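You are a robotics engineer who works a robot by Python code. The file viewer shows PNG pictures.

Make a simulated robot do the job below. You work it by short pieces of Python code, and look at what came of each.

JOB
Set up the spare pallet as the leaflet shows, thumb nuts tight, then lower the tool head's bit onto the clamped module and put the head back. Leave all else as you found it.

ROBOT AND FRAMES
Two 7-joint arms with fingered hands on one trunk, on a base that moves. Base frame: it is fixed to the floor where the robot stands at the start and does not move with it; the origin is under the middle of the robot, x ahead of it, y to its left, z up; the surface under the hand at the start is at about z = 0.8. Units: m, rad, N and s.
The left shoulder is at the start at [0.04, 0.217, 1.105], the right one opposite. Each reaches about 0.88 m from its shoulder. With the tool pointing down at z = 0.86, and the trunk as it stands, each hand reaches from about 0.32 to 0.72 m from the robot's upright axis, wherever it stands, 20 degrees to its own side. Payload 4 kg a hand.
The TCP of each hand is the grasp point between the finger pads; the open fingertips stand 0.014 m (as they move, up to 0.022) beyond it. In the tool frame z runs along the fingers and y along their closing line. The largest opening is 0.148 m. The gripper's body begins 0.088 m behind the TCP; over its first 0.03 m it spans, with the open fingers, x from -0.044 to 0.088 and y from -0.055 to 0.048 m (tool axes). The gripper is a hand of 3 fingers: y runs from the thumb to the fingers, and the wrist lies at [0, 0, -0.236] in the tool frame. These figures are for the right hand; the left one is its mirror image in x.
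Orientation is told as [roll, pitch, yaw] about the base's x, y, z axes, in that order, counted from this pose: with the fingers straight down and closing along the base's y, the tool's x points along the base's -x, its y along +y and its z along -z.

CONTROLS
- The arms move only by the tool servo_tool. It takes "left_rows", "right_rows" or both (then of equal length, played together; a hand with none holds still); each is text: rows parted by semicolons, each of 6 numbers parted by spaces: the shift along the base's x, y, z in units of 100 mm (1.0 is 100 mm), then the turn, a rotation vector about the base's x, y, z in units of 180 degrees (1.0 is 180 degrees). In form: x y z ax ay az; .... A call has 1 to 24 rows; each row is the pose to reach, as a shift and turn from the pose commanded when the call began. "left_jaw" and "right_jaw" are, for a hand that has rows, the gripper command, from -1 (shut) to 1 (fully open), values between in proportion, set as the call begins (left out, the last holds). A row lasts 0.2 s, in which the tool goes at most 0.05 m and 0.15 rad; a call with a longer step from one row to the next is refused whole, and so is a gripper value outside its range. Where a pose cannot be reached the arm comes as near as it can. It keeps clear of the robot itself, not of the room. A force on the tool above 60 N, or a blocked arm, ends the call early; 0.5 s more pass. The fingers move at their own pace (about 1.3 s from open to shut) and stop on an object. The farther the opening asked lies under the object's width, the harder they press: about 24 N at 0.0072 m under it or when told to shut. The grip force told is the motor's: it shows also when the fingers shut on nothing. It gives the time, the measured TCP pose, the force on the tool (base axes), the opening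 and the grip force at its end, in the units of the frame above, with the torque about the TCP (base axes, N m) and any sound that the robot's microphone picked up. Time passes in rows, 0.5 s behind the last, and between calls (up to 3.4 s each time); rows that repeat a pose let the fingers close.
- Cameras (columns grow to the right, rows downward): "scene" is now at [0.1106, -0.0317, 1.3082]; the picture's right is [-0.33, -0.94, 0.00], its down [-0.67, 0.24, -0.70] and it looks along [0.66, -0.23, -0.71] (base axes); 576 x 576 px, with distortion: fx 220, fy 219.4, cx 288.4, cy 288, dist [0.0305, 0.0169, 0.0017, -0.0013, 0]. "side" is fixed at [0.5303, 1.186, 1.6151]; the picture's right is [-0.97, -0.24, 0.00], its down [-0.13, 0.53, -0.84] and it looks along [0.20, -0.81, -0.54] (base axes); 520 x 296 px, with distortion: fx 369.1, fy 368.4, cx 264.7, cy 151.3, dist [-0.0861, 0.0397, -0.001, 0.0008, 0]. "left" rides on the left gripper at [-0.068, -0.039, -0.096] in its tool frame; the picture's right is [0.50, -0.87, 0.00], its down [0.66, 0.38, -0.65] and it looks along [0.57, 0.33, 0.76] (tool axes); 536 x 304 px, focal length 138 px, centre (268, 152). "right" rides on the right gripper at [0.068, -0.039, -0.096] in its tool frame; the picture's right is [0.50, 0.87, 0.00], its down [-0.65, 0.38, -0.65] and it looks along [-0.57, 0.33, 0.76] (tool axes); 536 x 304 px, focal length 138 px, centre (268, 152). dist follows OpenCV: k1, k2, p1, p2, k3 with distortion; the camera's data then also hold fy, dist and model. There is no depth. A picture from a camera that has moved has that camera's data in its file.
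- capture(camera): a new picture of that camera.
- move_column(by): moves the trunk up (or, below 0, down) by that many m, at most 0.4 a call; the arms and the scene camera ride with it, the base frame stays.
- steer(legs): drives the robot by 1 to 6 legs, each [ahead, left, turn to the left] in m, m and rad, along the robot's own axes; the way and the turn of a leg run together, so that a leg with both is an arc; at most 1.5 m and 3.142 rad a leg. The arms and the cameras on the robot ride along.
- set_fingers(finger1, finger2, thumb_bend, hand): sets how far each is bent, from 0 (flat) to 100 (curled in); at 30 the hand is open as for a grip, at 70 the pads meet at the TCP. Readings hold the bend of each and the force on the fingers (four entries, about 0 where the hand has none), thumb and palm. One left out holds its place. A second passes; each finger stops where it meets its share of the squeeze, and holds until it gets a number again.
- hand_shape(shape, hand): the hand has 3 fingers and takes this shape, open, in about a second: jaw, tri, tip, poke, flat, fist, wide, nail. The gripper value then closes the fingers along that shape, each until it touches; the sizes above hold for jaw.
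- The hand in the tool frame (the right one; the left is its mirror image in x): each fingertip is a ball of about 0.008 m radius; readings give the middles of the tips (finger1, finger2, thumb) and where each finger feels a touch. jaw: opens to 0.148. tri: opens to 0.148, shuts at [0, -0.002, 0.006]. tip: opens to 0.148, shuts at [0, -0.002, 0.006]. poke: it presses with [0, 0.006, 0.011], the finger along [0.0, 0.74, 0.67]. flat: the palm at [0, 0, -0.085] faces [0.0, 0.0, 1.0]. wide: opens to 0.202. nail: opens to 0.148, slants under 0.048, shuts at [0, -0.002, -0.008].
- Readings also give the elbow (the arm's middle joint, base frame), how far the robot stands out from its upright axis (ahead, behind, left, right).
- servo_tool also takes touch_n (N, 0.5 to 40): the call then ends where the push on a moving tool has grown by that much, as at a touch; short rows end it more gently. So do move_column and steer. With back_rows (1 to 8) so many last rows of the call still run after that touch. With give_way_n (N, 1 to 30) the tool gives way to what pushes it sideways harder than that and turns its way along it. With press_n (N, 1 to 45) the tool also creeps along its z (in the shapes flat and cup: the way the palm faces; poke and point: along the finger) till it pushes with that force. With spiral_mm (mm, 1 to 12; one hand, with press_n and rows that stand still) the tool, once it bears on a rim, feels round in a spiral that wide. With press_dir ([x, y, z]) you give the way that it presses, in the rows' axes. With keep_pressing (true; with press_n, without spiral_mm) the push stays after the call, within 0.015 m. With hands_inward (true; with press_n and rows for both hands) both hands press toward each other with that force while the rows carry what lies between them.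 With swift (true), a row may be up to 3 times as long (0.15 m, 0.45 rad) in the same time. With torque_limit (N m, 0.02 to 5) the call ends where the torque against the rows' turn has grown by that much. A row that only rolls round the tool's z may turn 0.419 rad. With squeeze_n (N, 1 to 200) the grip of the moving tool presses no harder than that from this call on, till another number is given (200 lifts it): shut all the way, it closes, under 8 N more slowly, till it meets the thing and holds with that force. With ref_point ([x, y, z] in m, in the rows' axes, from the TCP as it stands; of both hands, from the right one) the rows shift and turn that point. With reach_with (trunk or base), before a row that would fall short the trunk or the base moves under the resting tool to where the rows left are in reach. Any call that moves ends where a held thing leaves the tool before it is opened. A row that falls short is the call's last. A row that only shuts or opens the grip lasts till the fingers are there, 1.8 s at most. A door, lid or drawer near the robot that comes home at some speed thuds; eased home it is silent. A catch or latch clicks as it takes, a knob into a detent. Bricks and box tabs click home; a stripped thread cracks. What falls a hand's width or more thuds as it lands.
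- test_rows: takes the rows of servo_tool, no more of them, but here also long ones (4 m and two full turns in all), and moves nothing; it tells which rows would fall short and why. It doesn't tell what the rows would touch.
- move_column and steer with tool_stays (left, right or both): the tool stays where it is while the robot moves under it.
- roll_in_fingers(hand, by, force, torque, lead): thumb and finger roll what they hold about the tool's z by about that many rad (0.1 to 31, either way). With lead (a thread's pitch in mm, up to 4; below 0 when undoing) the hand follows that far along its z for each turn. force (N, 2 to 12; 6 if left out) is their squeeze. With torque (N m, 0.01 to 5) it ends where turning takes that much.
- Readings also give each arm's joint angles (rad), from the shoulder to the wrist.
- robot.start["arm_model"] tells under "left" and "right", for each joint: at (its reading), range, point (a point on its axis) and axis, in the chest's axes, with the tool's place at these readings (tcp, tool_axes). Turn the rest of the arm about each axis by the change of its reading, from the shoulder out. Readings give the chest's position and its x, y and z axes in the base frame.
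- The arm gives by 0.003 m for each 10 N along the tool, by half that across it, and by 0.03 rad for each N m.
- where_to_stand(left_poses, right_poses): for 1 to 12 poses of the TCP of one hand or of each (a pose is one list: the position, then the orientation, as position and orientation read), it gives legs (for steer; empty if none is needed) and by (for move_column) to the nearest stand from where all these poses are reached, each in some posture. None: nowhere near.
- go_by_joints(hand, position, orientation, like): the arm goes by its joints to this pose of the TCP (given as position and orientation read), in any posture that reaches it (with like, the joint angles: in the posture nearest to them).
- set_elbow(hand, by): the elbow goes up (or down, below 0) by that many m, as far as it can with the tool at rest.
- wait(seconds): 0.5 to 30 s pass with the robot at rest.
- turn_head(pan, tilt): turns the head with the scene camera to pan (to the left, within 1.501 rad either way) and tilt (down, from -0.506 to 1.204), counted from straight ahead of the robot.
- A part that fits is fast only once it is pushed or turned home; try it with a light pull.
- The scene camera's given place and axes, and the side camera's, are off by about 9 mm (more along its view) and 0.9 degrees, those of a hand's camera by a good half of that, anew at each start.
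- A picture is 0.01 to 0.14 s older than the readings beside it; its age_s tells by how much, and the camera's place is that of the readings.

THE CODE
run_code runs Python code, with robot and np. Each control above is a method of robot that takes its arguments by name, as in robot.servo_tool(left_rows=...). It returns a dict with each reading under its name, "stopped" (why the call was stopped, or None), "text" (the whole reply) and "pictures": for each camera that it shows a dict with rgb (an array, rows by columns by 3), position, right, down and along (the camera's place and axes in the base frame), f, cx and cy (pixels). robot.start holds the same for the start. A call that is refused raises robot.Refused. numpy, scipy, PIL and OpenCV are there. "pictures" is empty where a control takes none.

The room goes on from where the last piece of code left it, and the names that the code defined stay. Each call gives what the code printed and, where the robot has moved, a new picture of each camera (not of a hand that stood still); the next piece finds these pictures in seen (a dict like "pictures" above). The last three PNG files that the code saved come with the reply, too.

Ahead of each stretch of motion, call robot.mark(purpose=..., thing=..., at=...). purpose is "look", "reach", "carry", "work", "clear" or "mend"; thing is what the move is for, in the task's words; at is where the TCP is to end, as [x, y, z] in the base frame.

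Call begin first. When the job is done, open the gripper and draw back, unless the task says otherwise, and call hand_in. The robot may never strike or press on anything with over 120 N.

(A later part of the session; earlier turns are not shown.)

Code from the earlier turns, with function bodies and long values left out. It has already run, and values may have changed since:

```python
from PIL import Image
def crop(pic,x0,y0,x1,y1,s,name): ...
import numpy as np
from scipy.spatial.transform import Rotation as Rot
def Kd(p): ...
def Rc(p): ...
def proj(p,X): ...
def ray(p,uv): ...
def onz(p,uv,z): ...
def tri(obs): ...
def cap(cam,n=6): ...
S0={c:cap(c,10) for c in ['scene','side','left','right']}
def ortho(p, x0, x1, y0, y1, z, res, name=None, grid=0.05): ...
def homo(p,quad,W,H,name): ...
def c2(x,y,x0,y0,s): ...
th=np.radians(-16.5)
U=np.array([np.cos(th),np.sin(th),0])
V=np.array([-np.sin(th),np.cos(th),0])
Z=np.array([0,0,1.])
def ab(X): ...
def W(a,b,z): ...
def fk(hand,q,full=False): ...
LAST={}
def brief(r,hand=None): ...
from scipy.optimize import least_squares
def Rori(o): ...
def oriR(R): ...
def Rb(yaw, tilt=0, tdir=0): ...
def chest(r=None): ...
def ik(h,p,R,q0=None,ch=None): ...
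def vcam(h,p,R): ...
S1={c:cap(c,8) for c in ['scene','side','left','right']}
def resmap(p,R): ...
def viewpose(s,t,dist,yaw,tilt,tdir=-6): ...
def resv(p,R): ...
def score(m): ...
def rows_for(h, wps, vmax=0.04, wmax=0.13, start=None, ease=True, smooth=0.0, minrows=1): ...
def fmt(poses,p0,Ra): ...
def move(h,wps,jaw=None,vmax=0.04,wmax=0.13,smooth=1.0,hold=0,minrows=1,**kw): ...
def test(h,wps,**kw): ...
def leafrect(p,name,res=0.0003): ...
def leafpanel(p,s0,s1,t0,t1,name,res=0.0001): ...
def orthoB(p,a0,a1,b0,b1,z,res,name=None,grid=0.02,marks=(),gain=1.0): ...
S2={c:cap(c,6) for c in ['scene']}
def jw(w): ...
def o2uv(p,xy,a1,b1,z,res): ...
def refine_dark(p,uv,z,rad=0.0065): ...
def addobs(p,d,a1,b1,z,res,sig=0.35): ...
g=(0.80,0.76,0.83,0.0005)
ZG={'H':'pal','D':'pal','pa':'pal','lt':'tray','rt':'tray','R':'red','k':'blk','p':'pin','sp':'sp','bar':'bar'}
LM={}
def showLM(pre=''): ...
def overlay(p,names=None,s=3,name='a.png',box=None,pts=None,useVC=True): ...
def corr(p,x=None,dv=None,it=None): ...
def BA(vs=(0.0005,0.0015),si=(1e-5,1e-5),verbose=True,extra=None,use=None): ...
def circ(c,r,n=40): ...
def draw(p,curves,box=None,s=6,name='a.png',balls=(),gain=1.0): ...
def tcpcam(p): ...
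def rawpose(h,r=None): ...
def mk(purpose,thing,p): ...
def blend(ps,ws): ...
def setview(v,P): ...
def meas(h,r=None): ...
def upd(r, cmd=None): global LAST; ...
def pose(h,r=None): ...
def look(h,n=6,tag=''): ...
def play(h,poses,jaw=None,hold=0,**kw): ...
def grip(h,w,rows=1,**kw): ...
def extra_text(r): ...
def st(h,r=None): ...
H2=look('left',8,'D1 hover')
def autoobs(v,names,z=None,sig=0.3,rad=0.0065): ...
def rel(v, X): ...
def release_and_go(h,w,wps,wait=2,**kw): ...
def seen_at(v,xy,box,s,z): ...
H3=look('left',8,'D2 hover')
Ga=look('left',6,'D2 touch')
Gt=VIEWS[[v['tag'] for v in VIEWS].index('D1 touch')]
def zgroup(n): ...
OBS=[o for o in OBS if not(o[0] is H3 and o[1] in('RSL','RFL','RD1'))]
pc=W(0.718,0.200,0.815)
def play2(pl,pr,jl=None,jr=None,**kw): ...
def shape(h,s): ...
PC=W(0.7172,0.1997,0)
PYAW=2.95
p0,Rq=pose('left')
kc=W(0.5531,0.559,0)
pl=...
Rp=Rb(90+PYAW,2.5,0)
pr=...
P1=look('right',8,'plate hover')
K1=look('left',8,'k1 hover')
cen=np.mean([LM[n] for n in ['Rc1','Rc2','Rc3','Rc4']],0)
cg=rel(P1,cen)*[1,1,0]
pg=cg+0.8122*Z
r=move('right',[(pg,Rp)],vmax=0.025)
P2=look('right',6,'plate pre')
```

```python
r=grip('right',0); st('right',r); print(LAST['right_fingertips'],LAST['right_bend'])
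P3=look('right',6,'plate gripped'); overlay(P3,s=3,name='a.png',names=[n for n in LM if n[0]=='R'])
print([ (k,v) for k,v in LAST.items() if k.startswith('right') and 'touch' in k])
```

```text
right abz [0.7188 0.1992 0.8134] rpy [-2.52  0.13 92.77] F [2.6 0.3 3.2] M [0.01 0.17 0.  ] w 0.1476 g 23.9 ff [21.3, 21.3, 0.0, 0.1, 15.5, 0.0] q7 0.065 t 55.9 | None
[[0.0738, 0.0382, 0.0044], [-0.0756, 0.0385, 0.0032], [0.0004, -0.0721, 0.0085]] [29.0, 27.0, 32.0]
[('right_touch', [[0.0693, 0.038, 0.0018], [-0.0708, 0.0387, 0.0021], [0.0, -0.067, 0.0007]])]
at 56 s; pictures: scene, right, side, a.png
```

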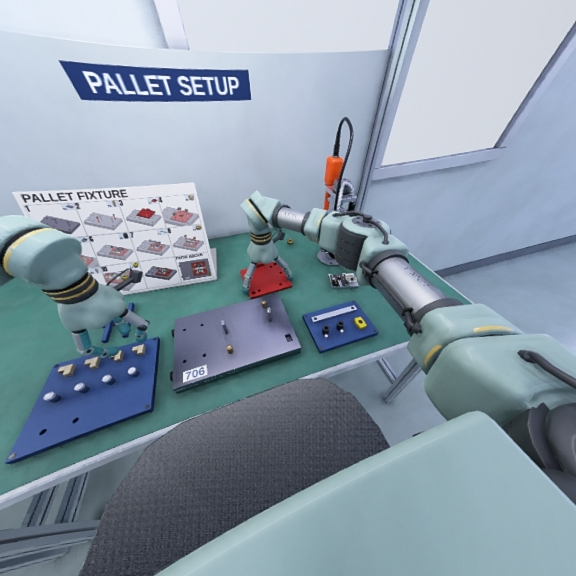

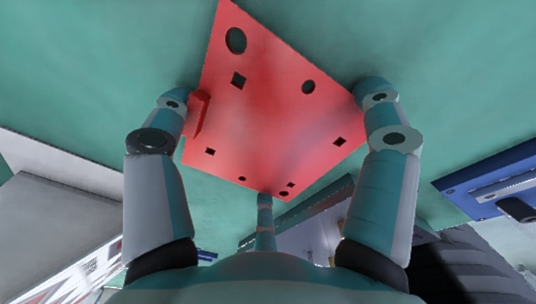

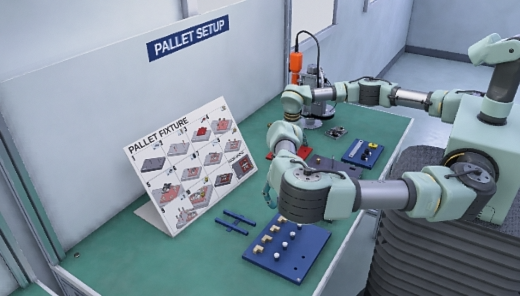

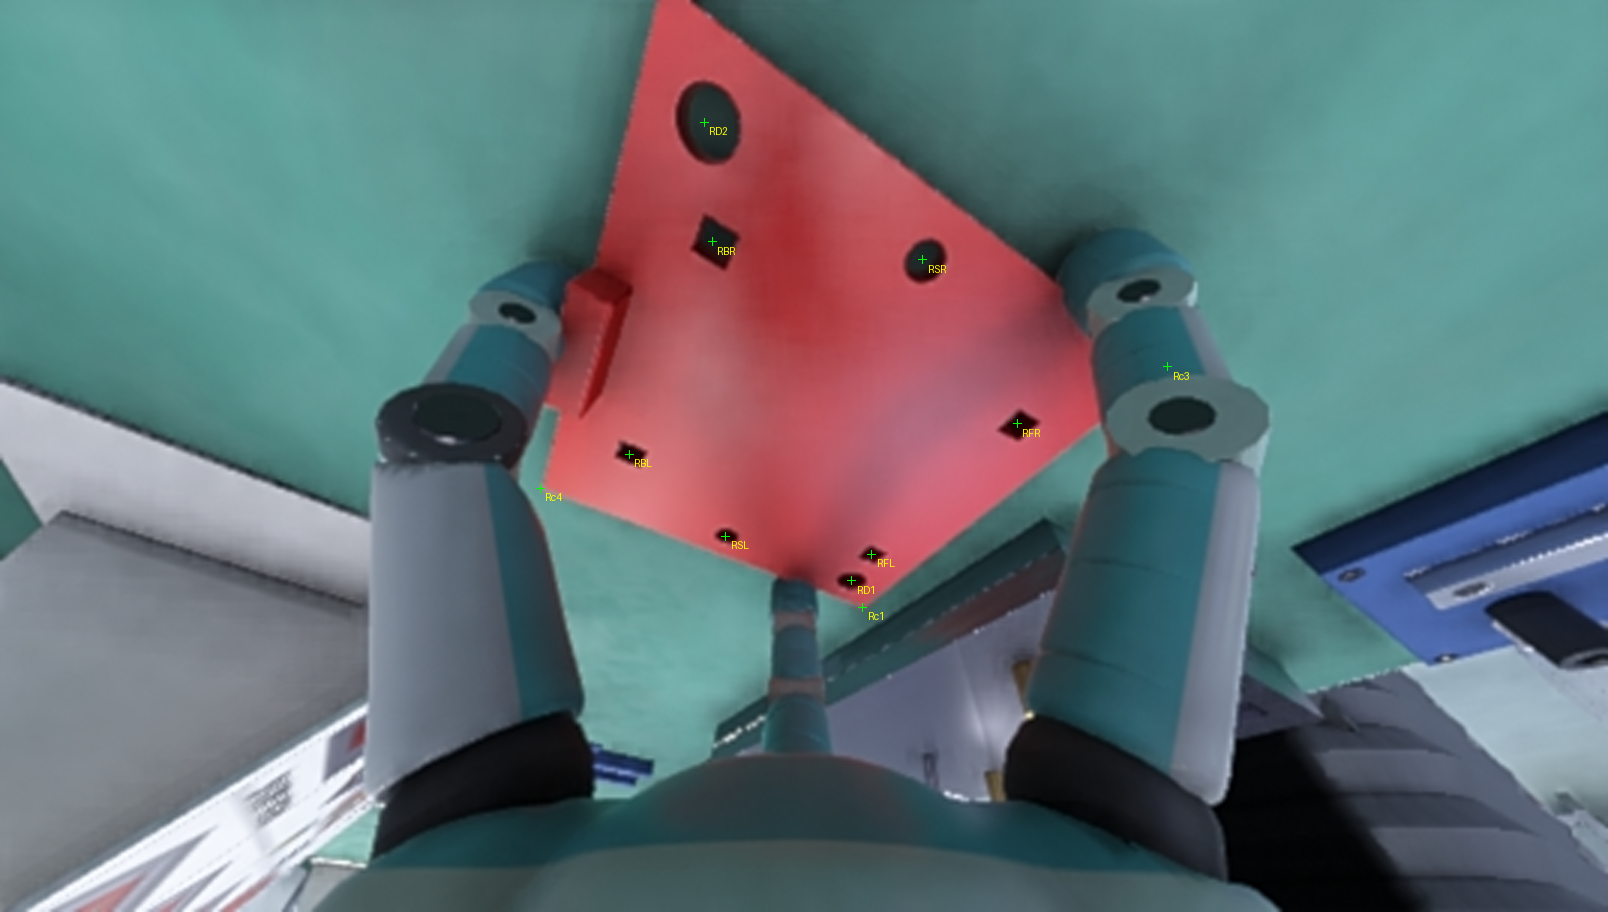

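```python
RN=['RBL','RBR','RD1','RD2','RFL','RFR','RSL','RSR']
# plate model: origin mid between stud holes, top face
pm0=(LM['RSL']+LM['RSR'])/2; ang=th+np.radians(3.0); Rpl0=Rot.from_euler('z',ang).as_matrix()
PM={n:Rpl0.T@(LM[n]-pm0)*[1,1,0] for n in RN+['Rc1','Rc2','Rc3','Rc4']}; print({n:np.round(v[:2],4).tolist() for n,v in PM.items()})
def fitplate(v,T0,names=RN,name='a.png',fix=False,s=3):
    q=corr(v,None,np.zeros(6)); p,R=T0
    for it in range(3):
        uv=[]
        for n in names:
            X=p+R@PM[n]; uv.append(refine_dark(q,proj(q,X)[0],X[2],0.0105 if 'RD' in n else 0.0085))
        uv=np.array(uv); M=np.array([PM[n] for n in names])
        f=lambda x: (proj(q,p+x[:3]+M@(Rot.from_rotvec(x[3:]).as_matrix()@R).T)-uv).ravel()
        so=least_squares(f,np.zeros(6),x_scale=0.001,loss='soft_l1',f_scale=0.3); p=p+so.x[:3]; R=Rot.from_rotvec(so.x[3:]).as_matrix()@R
    print('plate',ab(p),'rpy',np.degrees(Rot.from_matrix(Rot.from_euler('z',-th).as_matrix()@R).as_euler('xyz')).round(2),'res',np.abs(so.fun).max().round(2))
    if name: overlay(v,names=[],s=s,name=name,pts={n:p+R@PM[n] for n in PM},useVC=False)
    return p,R
def inhand(T,h): t,R=pose(h); return R.T@(T[0]-t),R.T@T[1]
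def fromhand(I,h): t,R=pose(h); return t+R@I[0],R@I[1]
T3=fitplate(P3,(pm0,Rpl0),name=None); I3=inhand(T3,'right')
p0,Rq=pose('right')
mk('carry','red plate',W(0.521,0.294,0.84))
r=move('right',[(p0+0.02*Z,Rq)],vmax=0.007); st('right',r); print(LAST['right_fingertips'],LAST['right_touch'])
P4=look('right',6,'plate lifted'); T4=fitplate(P4,fromhand(I3,'right')); I4=inhand(T4,'right'); print(I3[0],I4[0])
```

```text
{'RBL': [0.0435, 0.0367], 'RBR': [0.0437, -0.0369], 'RD1': [-0.0573, 0.0559], 'RD2': [0.0532, -0.056], 'RFL': [-0.054, 0.0368], 'RFR': [-0.0537, -0.0369], 'RSL': [-0.0, 0.058], 'RSR': [0.0, -0.058], 'Rc1': [-0.0732, 0.0703], 'Rc2': [0.0667, -0.0697], 'Rc3': [-0.0728, -0.0702], 'Rc4': [0.067, 0.0695]}
plate [0.72   0.1999 0.8077] rpy [-0.17  0.03  2.75] res 0.26
right abz [0.7178 0.1987 0.8321] rpy [-2.59  0.11 92.83] F [ 0.6  0.2 -0.5] M [0.01 0.   0.  ] w 0.0222 g 24.3 ff [0.1, 0.0, 0.0, 0.0, 0.0, 0.0] q7 0.061 t 57.5 | stopped in row 4 (right hand): the held thing left the tool; the commanded pose is now the measured one
  >> stopped in row 4 (right hand): the held thing left the tool; the commanded pose is now the measured one
Traceback (most recent call last):
  File "code36", line 23, in <module>
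    r=move('right',[(p0+0.02*Z,Rq)],vmax=0.007); st('right',r); print(LAST['right_fingertips'],LAST['right_touch'])
                                                                                               ~~~~^^^^^^^^^^^^^^^
KeyError: 'right_touch'
at 58 s; pictures: scene, right, side
```

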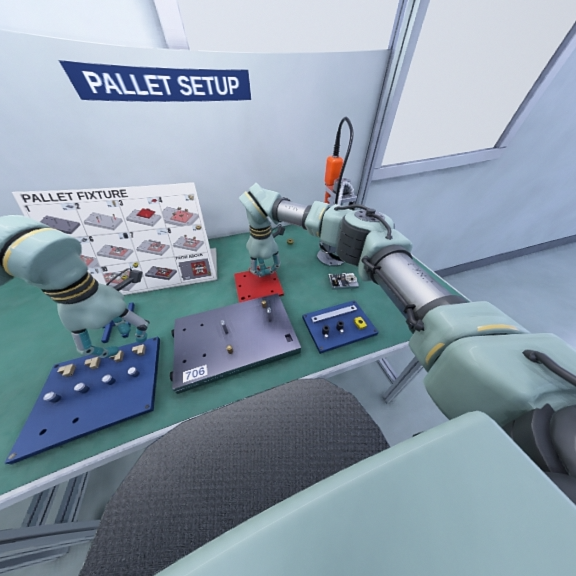

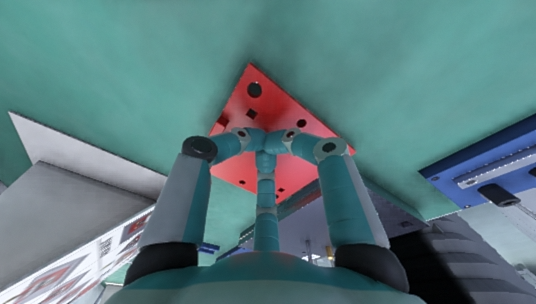

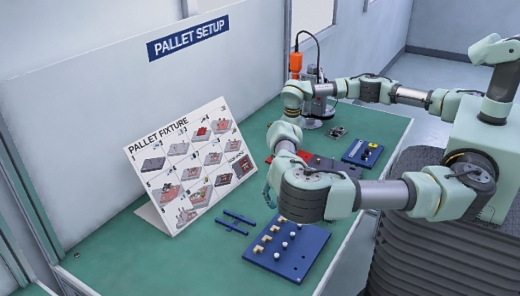

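```python
r=robot.capture(camera='right')
S3=cap('scene',6); S3['hand']='scene'
P4=look('right',8,'plate slipped')
orthoB(corr(S3),0.60,0.82,0.09,0.33,0.808,0.00025,'a.png',grid=0.01,gain=1.2)
orthoB(corr(P4),0.60,0.82,0.09,0.33,0.808,0.00025,'b.png',grid=0.01,gain=1.2)
crop(cap('side',6),250,120,340,190,10,'c.png')
print(LAST['right_fingertips'],LAST['right_bend'],LAST['right_gripper_width'])
```

```text
[[0.0054, 0.0027, -0.0026], [-0.005, 0.0026, -0.0023], [0.0, -0.0074, 0.0002]] [74.0, 73.0, 83.0] 0.0222
at 58 s; pictures: a.png, b.png, c.png
```

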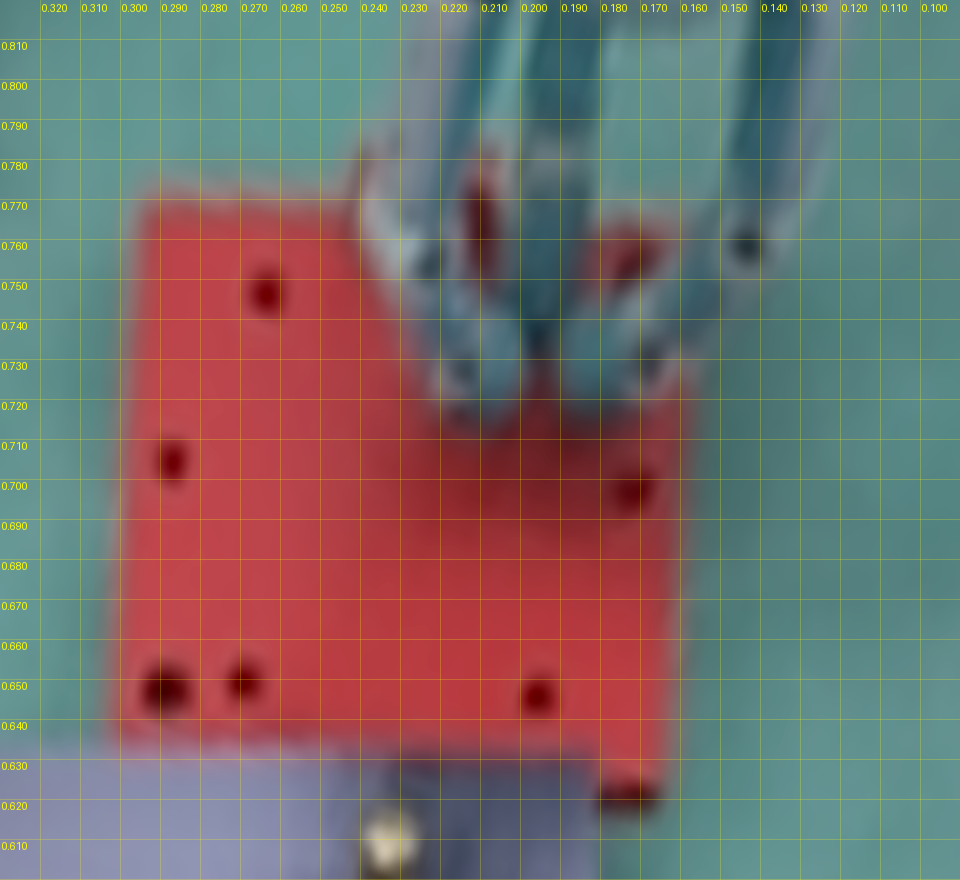

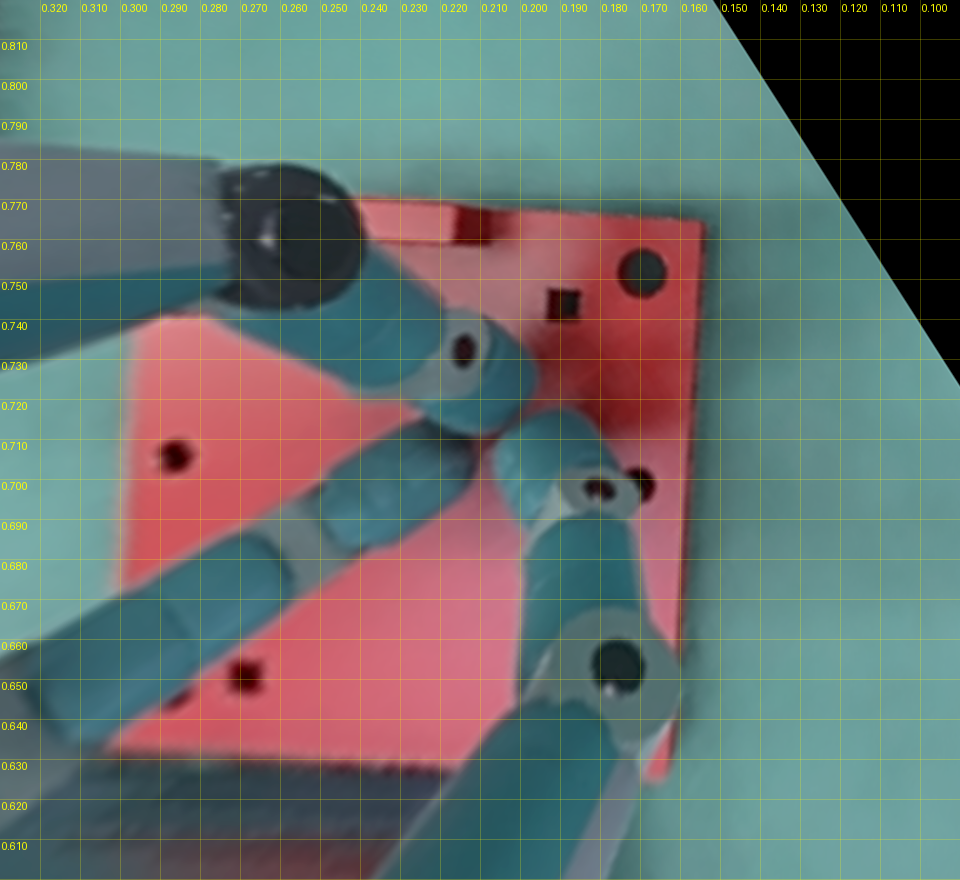

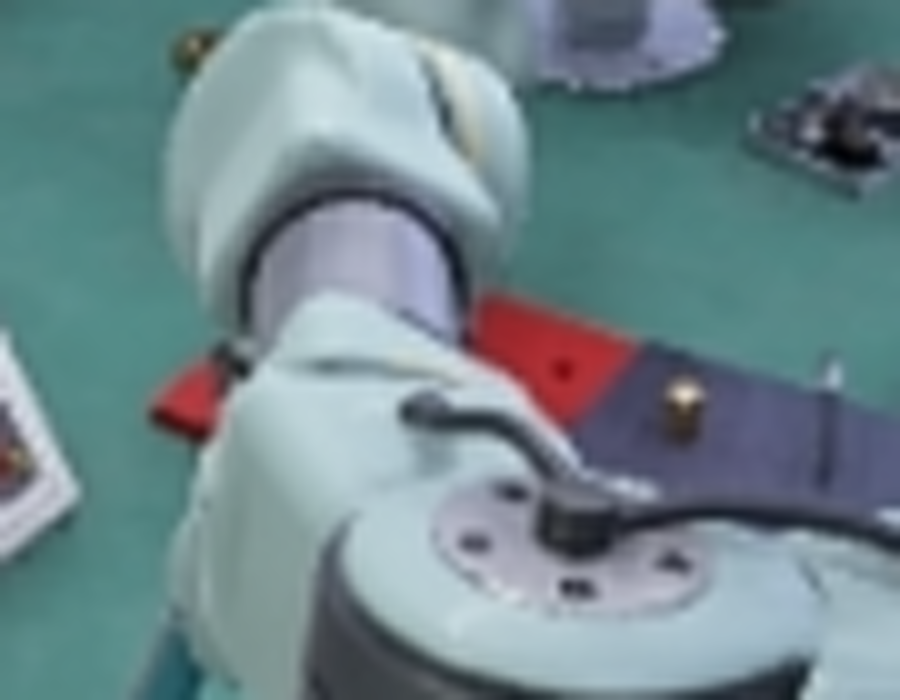

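```python
T4=fitplate(P4,(W(0.7015,0.229,0.808),Rot.from_euler('z',th+np.radians(-3.6)).as_matrix()),names=['RD2','RBR','RSL','RFL'],name=None)
def fitflat(v,T0,names,z):
    q=corr(v,None,np.zeros(6)); p,R=T0
    X=np.array([onz(q,refine_dark(q,proj(q,p+R@PM[n])[0],z,0.0105 if 'RD' in n else 0.0085),z)[0] for n in names]); M=np.array([PM[n] for n in names])
    a=X-X.mean(0); b=M-M.mean(0); an=np.arctan2((b[:,0]*a[:,1]-b[:,1]*a[:,0]).sum(),(b[:,:2]*a[:,:2]).sum()); R=Rot.from_euler('z',an).as_matrix(); p=X.mean(0)-R@M.mean(0)
    print('flat',ab(p),np.degrees(an-th).round(2),np.abs(p+M@R.T-X).max().round(4)); return p,R
T4=fitflat(P4,(W(0.7015,0.229,0.808),Rot.from_euler('z',th+np.radians(-3.6)).as_matrix()),['RD2','RBR','RSL','RFL'],0.808)
fitflat(S3,T4,['RBL','RD1','RSL','RFL','RFR'],0.808)
a=draw(P1,[],(200,58,245,110),16,None); b=draw(P2,[],(168,82,218,146),13,None); Image.fromarray(np.hstack([a[:830],b[:830]])).save('a.png')
```

```text
plate [0.7021 0.2288 0.808 ] rpy [-0.41  0.01 -3.66] res 0.54
flat [0.7021 0.2286 0.808 ] -3.68 0.0005
flat [0.7014 0.2292 0.808 ] -3.36 0.0003
at 58 s; pictures: a.png
```

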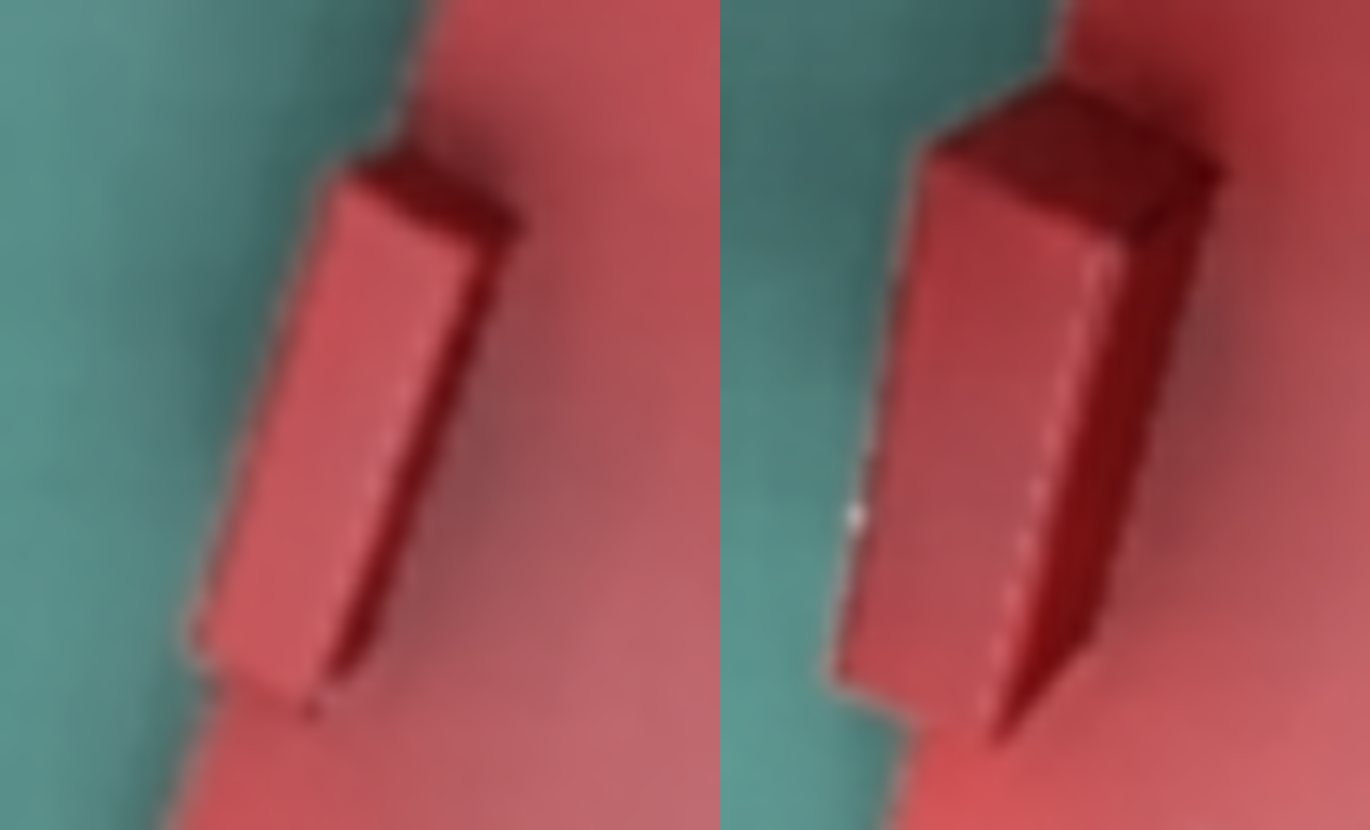

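```python
autoobs(P2,['RBR','RSR','RBL','RFR'],rad=0.008)
OBS.append((P2,'RD2',refine_dark(corr(P2),c2(694,114,0,0,3),0.808,0.010),0.3))
BA(vs=(0.0005,0.002),verbose=False)
q2=corr(P2)
b1=onz(q2,c2(1060-720,76,168,82,13),0.808)[0]; b2=onz(q2,c2(1224-720,172,168,82,13),0.808)[0]; b3=onz(q2,c2(1092-720,640,168,82,13),0.808)[0]
print([np.round(Rpl0.T@(x-pm0),4) for x in (b1,b2,b3)])
for z in [0.818,0.820,0.822,0.824]:
    print(z,[np.round(Rpl0.T@(onz(q2,c2(x-720,y,168,82,13),z)[0]-pm0),4)[:2].tolist() for x,y in [(923,152),(1128,243),(995,745),(833,684)]])
for tl in [3,5,7]:
    print(tl,ik('right',W(0.755,0.225,0.815),Rb(86.4,tl,-3.6)))
    test('right',[(W(0.755,0.225,0.85),Rb(86.4,tl,-3.6)),(W(0.755,0.225,0.815),Rb(86.4,tl,-3.6))])
```

```text
cost 115.9 n 310
{'bar': 0.8192, 'blk': 0.8236, 'pal': 0.8257, 'pin': 0.8344, 'red': 0.8073, 'sp': 0.8329, 'stud': 0.8773, 'tray': 0.8117}
[array([ 0.0664, -0.018 ,  0.0001]), array([ 0.0574, -0.0175,  0.0001]), array([0.0574, 0.0175, 0.0001])]
0.818 [[0.0682, -0.0157], [0.0582, -0.0164], [0.0585, 0.0202], [0.0681, 0.0207]]
0.82 [[0.0674, -0.0169], [0.0576, -0.0175], [0.0579, 0.0182], [0.0673, 0.0188]]
0.822 [[0.0666, -0.018], [0.057, -0.0187], [0.0573, 0.0163], [0.0665, 0.0168]]
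0.824 [[0.0658, -0.0192], [0.0564, -0.0198], [0.0567, 0.0143], [0.0657, 0.0149]]
3 (array([ 1.46807554, -0.00489687, -1.48450913,  0.38628201, -2.25417248,  1.75728529, -0.08651418]), np.float64(2.5315030402174973e-05), np.float64(0.00014698088577437695))
4 every row is in reach
right fingertips at the last pose, as now bent (base frame): [[0.778, -0.007, 0.809], [0.785, 0.015, 0.809], [0.793, -0.001, 0.809]]
5 (array([ 1.45864353,  0.06720947, -1.48085457,  0.56126039, -2.2784475 ,  1.73636085,  0.02685012]), np.float64(8.955754716144211e-06), np.float64(4.891709094529737e-05))
4 every row is in reach
right fingertips at the last pose, as now bent (base frame): [[0.779, -0.007, 0.808], [0.786, 0.015, 0.808], [0.794, -0.001, 0.809]]
7 (array([ 1.44982391,  0.11352902, -1.4745363 ,  0.67706668, -2.30498615,  1.71478884,  0.10733038]), np.float64(4.5931440961964905e-06), np.float64(2.1514273153424986e-05))
4 every row is in reach
right fingertips at the last pose, as now bent (base frame): [[0.779, -0.007, 0.808], [0.786, 0.015, 0.808], [0.794, -0.001, 0.81]]
at 58 s; pictures: scene, right, side
```

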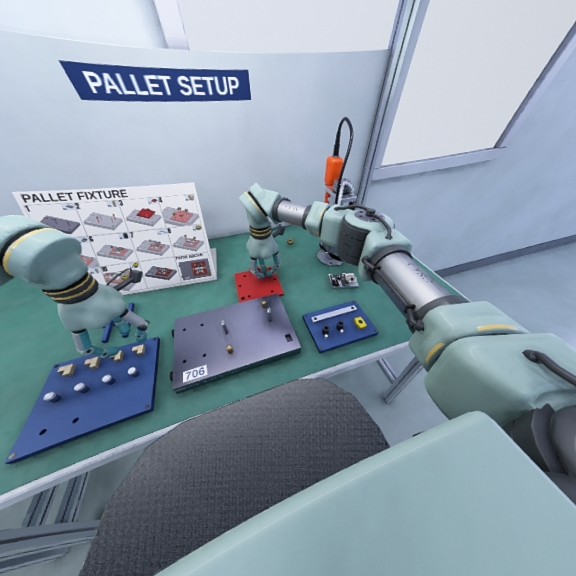

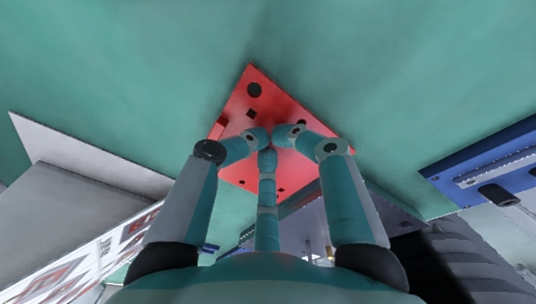

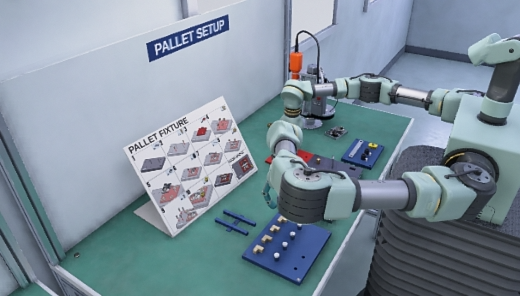

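```python
pl0,Rl0=T4
Rt=Rb(90-3.6,5,-3.6)
tab=pl0+Rl0@np.array([0.0572,0,0])
hv=tab*[1,1,0]+Rl0@np.array([-0.004,0,0])+0.845*Z
mk('mend','red plate',hv)
r=move('right',[(pose('right')[0]+0.012*Z+0.01*U,Rb(91,3,0)),(hv,Rt)],vmax=0.025,smooth=0.5); st('right',r)
def fingers(h,f1=None,f2=None,tb=None):
    kw={k:v for k,v in dict(finger1=f1,finger2=f2,thumb_bend=tb).items() if v is not None}
    r=upd(robot.set_fingers(hand=h,**kw),{}); print(r[h+'_fingertips'],r[h+'_bend'],r[h+'_finger forces'],r.get(h+'_touch')); return r
r=fingers('right',75,75,58); st('right',r)
P5=look('right',8,'tab hover'); T5=fitflat(P5,T4,['RD2','RBR','RSR'],0.808); crop(P5,130,30,400,220,6,'a.png');
```

```text
right abz [0.7552 0.2252 0.8446] rpy [-4.94  0.   86.46] F [-0.4 -0.2 -0.4] M [-0.02  0.01 -0.01] w 0.0 g 23.9 ff [0.1, 0.0, 0.0, 0.0, 0.0, 0.0] q7 0.033 t 59.8 | None
[[0.0066, 0.0002, 0.0026], [-0.0057, 0.0011, 0.0017], [-0.0003, -0.0312, 0.0061]] [72.0, 72.0, 57.0] [0.0, 0.0, 0.1, 0.1, 0.1, 0.0] None
right abz [0.7552 0.2251 0.8445] rpy [-4.89  0.01 86.47] F [-1.   0.8 -0.4] M [0.02 0.02 0.01] w 0.018 g 0.0 ff [0.0, 0.0, 0.1, 0.1, 0.1, 0.0] q7 0.042 t 61.6 | None
flat [0.7023 0.2291 0.808 ] -3.48 0.0002
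at 62 s; pictures: scene, right, side, a.png
```

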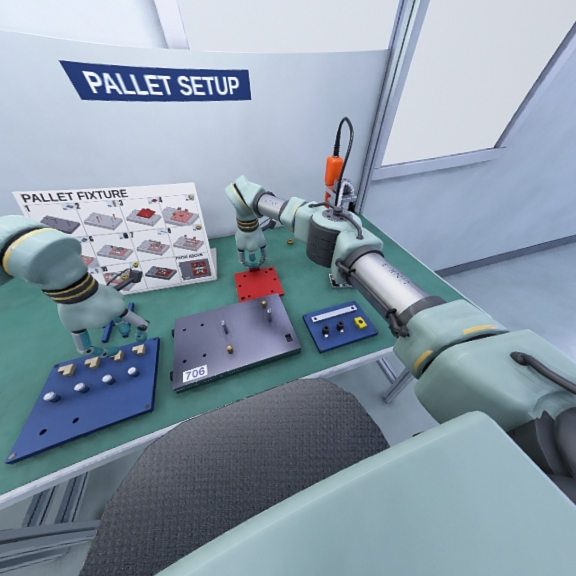

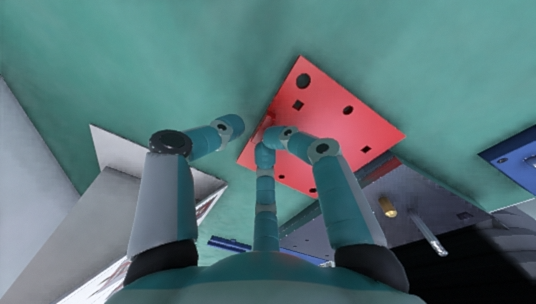

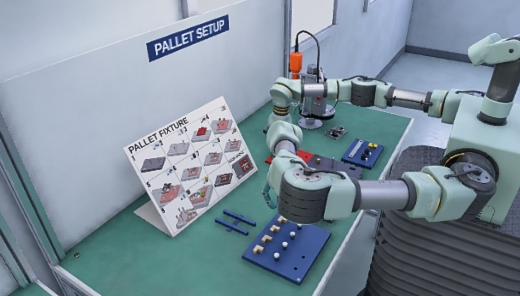

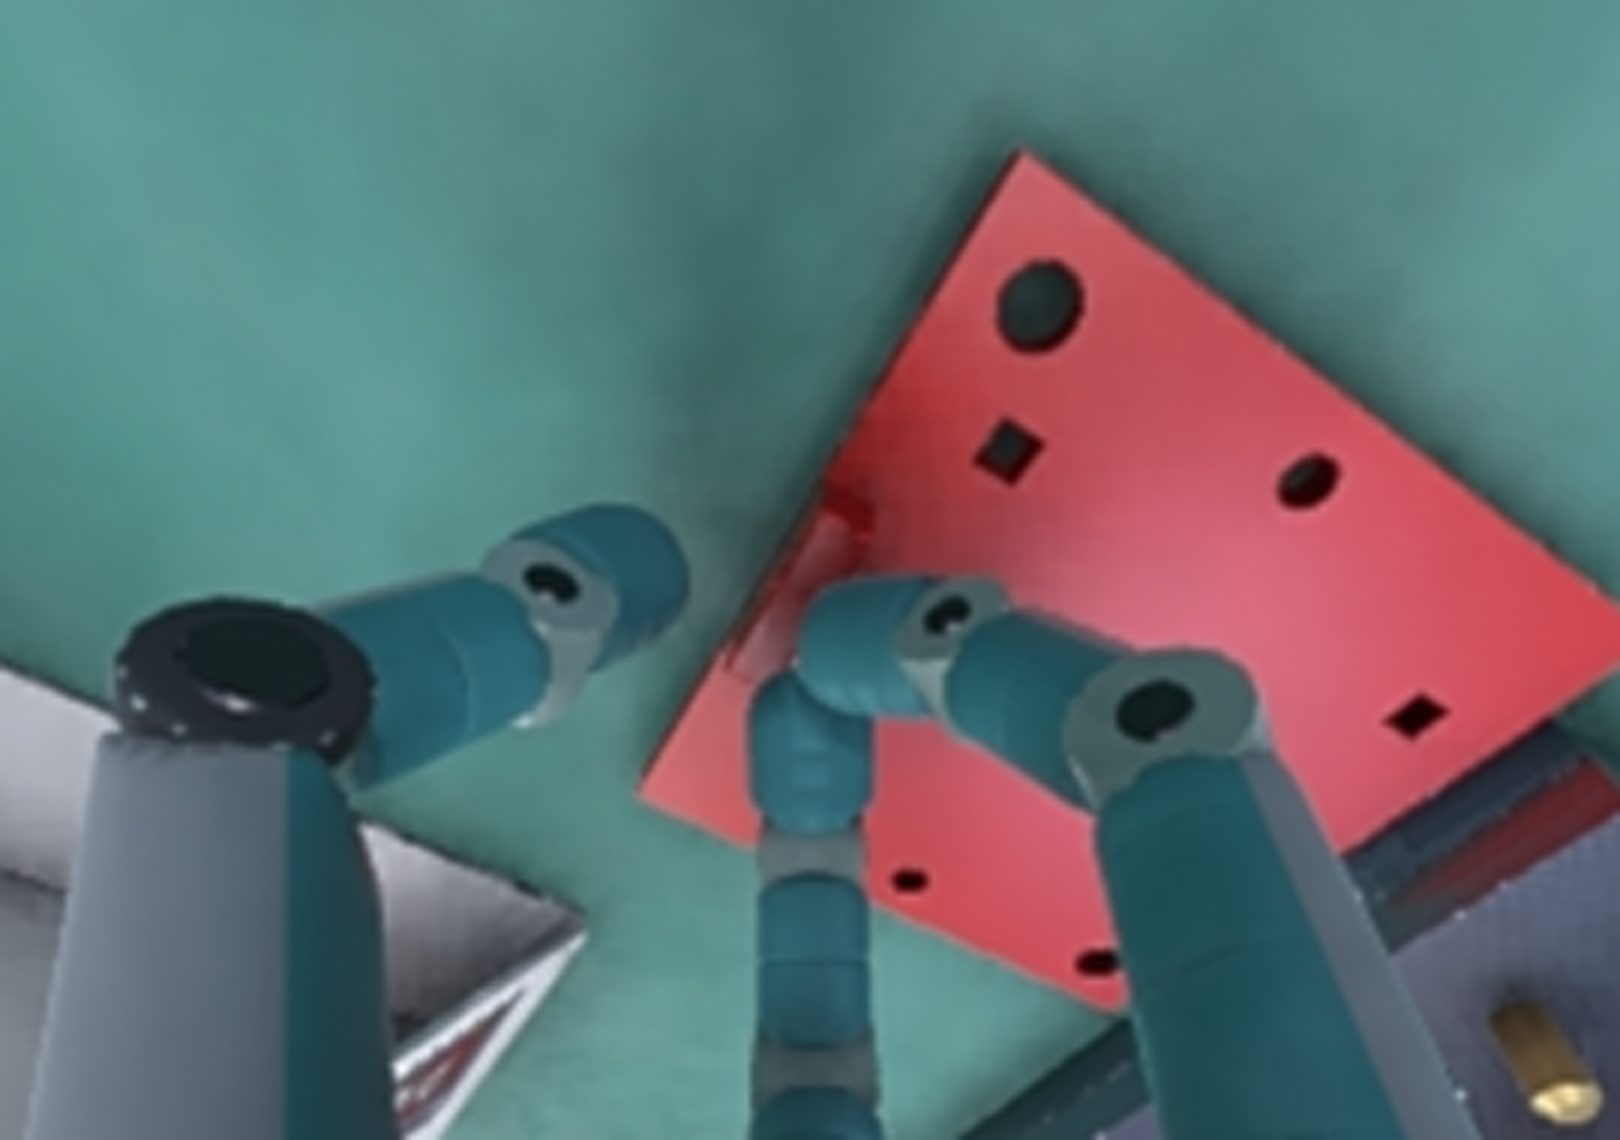

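```python
pl0,Rl0=T5
Rt=Rb(90-3.5,3.5,-3.5)
pg=(pl0+Rl0@np.array([0.0485,0,0]))*[1,1,0]
mk('reach','red plate',pg+0.818*Z)
r=move('right',[(pg+0.836*Z,Rt),(pg+0.825*Z,Rt)],vmax=0.012,smooth=0.3); st('right',r)
r=move('right',[(pg+0.8165*Z,Rt)],vmax=0.002,touch_n=2.5); st('right',r); print(LAST.get('right_touch'),LAST['right_fingertips'])
r=fingers('right',None,None,85); st('right',r)
P6=look('right',8,'tab pinched'); T6=fitplate(P6,T5,names=['RD2','RBR','RSR','RFR','RSL']); I6=inhand(T6,'right')
```

```text
right abz [0.7505 0.2266 0.8254] rpy [-3.43 -0.07 86.49] F [-0.5  0.5  0.5] M [0.01 0.02 0.  ] w 0.018 g 0.0 ff [0.0, 0.0, 0.0, 0.1, 0.0, 0.0] q7 0.021 t 62.8 | None
right abz [0.7507 0.2257 0.8208] rpy [-3.39 -0.22 86.46] F [-1.6 -1.2  1.1] M [ 0.01 -0.02 -0.02] w 0.0179 g 0.1 ff [0.1, 0.0, 0.0, 0.0, 0.1, 0.0] q7 0.021 t 64.4 | stopped in row 6 (right hand): the force on the tool changed by as much as was asked; the commanded pose now lies on the row's line, as far along as the tool got
  >> stopped in row 6 (right hand): the force on the tool changed by as much as was asked; the commanded pose now lies on the row's line, as far along as the tool got
None [[0.0058, 0.0002, 0.0034], [-0.0055, 0.0006, 0.0015], [-0.0003, -0.0312, 0.0061]]
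[[0.0048, 0.007, 0.003], [-0.0055, 0.0068, 0.003], [0.0005, -0.0132, 0.0029]] [71.0, 71.0, 65.0] [19.9, 18.5, 0.0, 0.0, 21.0, 0.0] [[0.0025, 0.0048, 0.0062], [-0.0028, 0.0049, 0.0063], [-0.0003, -0.0079, 0.0035]]
right abz [0.7501 0.2256 0.8231] rpy [-3.53 -0.03 86.37] F [ 3.  -1.   2.2] M [ 0.01  0.16 -0.01] w 0.0061 g 29.6 ff [19.9, 18.5, 0.0, 0.0, 21.0, 0.0] q7 0.037 t 65.9 | None
plate [0.6931 0.2299 0.8083] rpy [-0.34 -0.02 -3.64] res 1.1
at 66 s; pictures: scene, right, side, a.png
```

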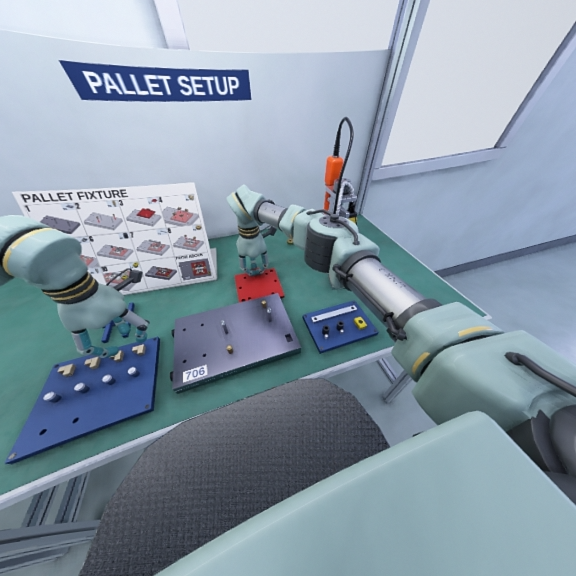

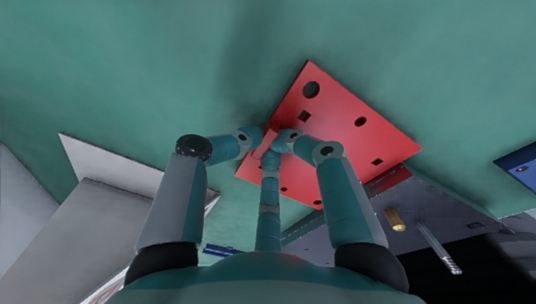

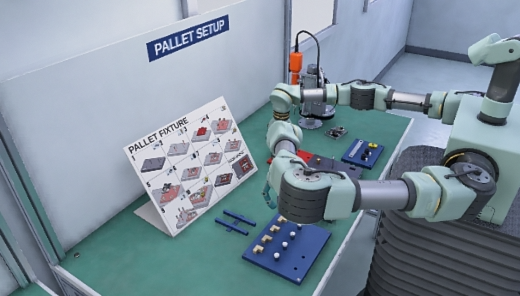

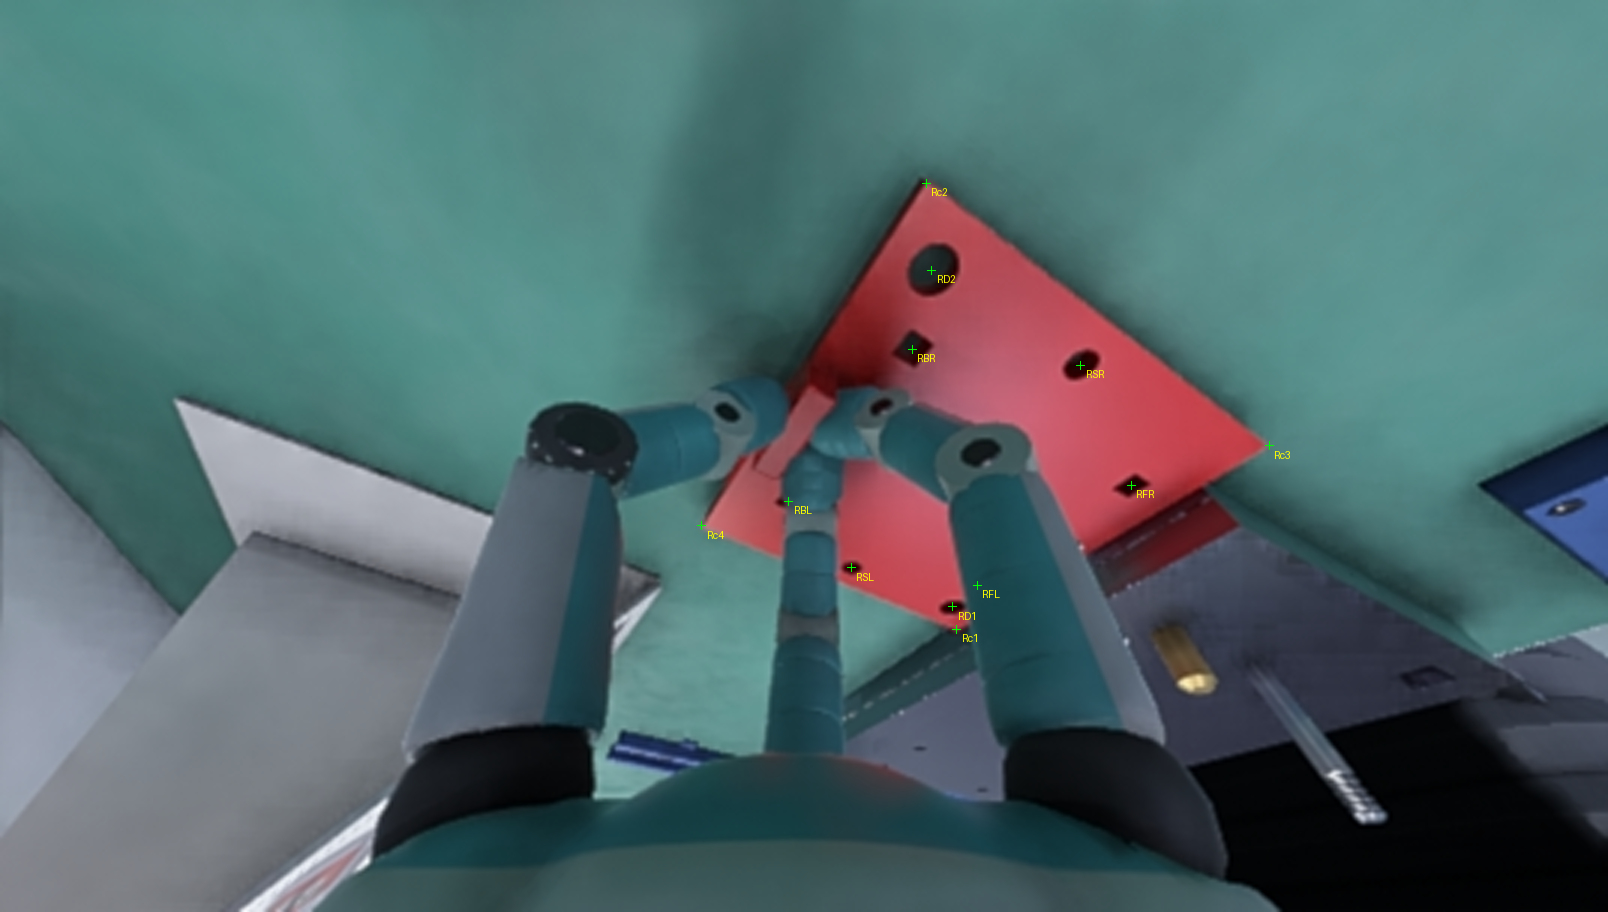

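```python
p0,Rq=pose('right')
mk('carry','red plate',W(0.581,0.293,0.84))
r=move('right',[(p0+0.010*Z+0.003*U,Rq)],vmax=0.004,hold=2); st('right',r); print(LAST['right_fingertips'],LAST.get('right_touch'))
P7=look('right',8,'tab lifted'); T7=fitplate(P7,fromhand(I6,'right'),names=['RD2','RBR','RSR','RFR','RSL']); I7=inhand(T7,'right'); print(I6[0],I7[0])
```

```text
right abz [0.7532 0.2242 0.8304] rpy [-3.51  0.03 86.36] F [-0.2 -0.7 -2.1] M [-0.01  0.07  0.  ] w 0.006 g 26.6 ff [17.7, 16.8, 0.0, 0.0, 18.7, 0.1] q7 0.009 t 67.2 | None
[[0.0041, 0.0083, 0.0041], [-0.0069, 0.0081, 0.0035], [0.0005, -0.0119, 0.0023]] [[0.0027, 0.0046, 0.0042], [-0.0043, 0.0045, 0.0039], [0.0001, -0.0069, 0.002]]
plate [0.6962 0.2284 0.8121] rpy [-0.46 -3.28 -3.71] res 1.22
[-0.00061974  0.05793308  0.01127733] [-0.00066927  0.05810331  0.0148256 ]
at 67 s; pictures: scene, right, side, a.png
```

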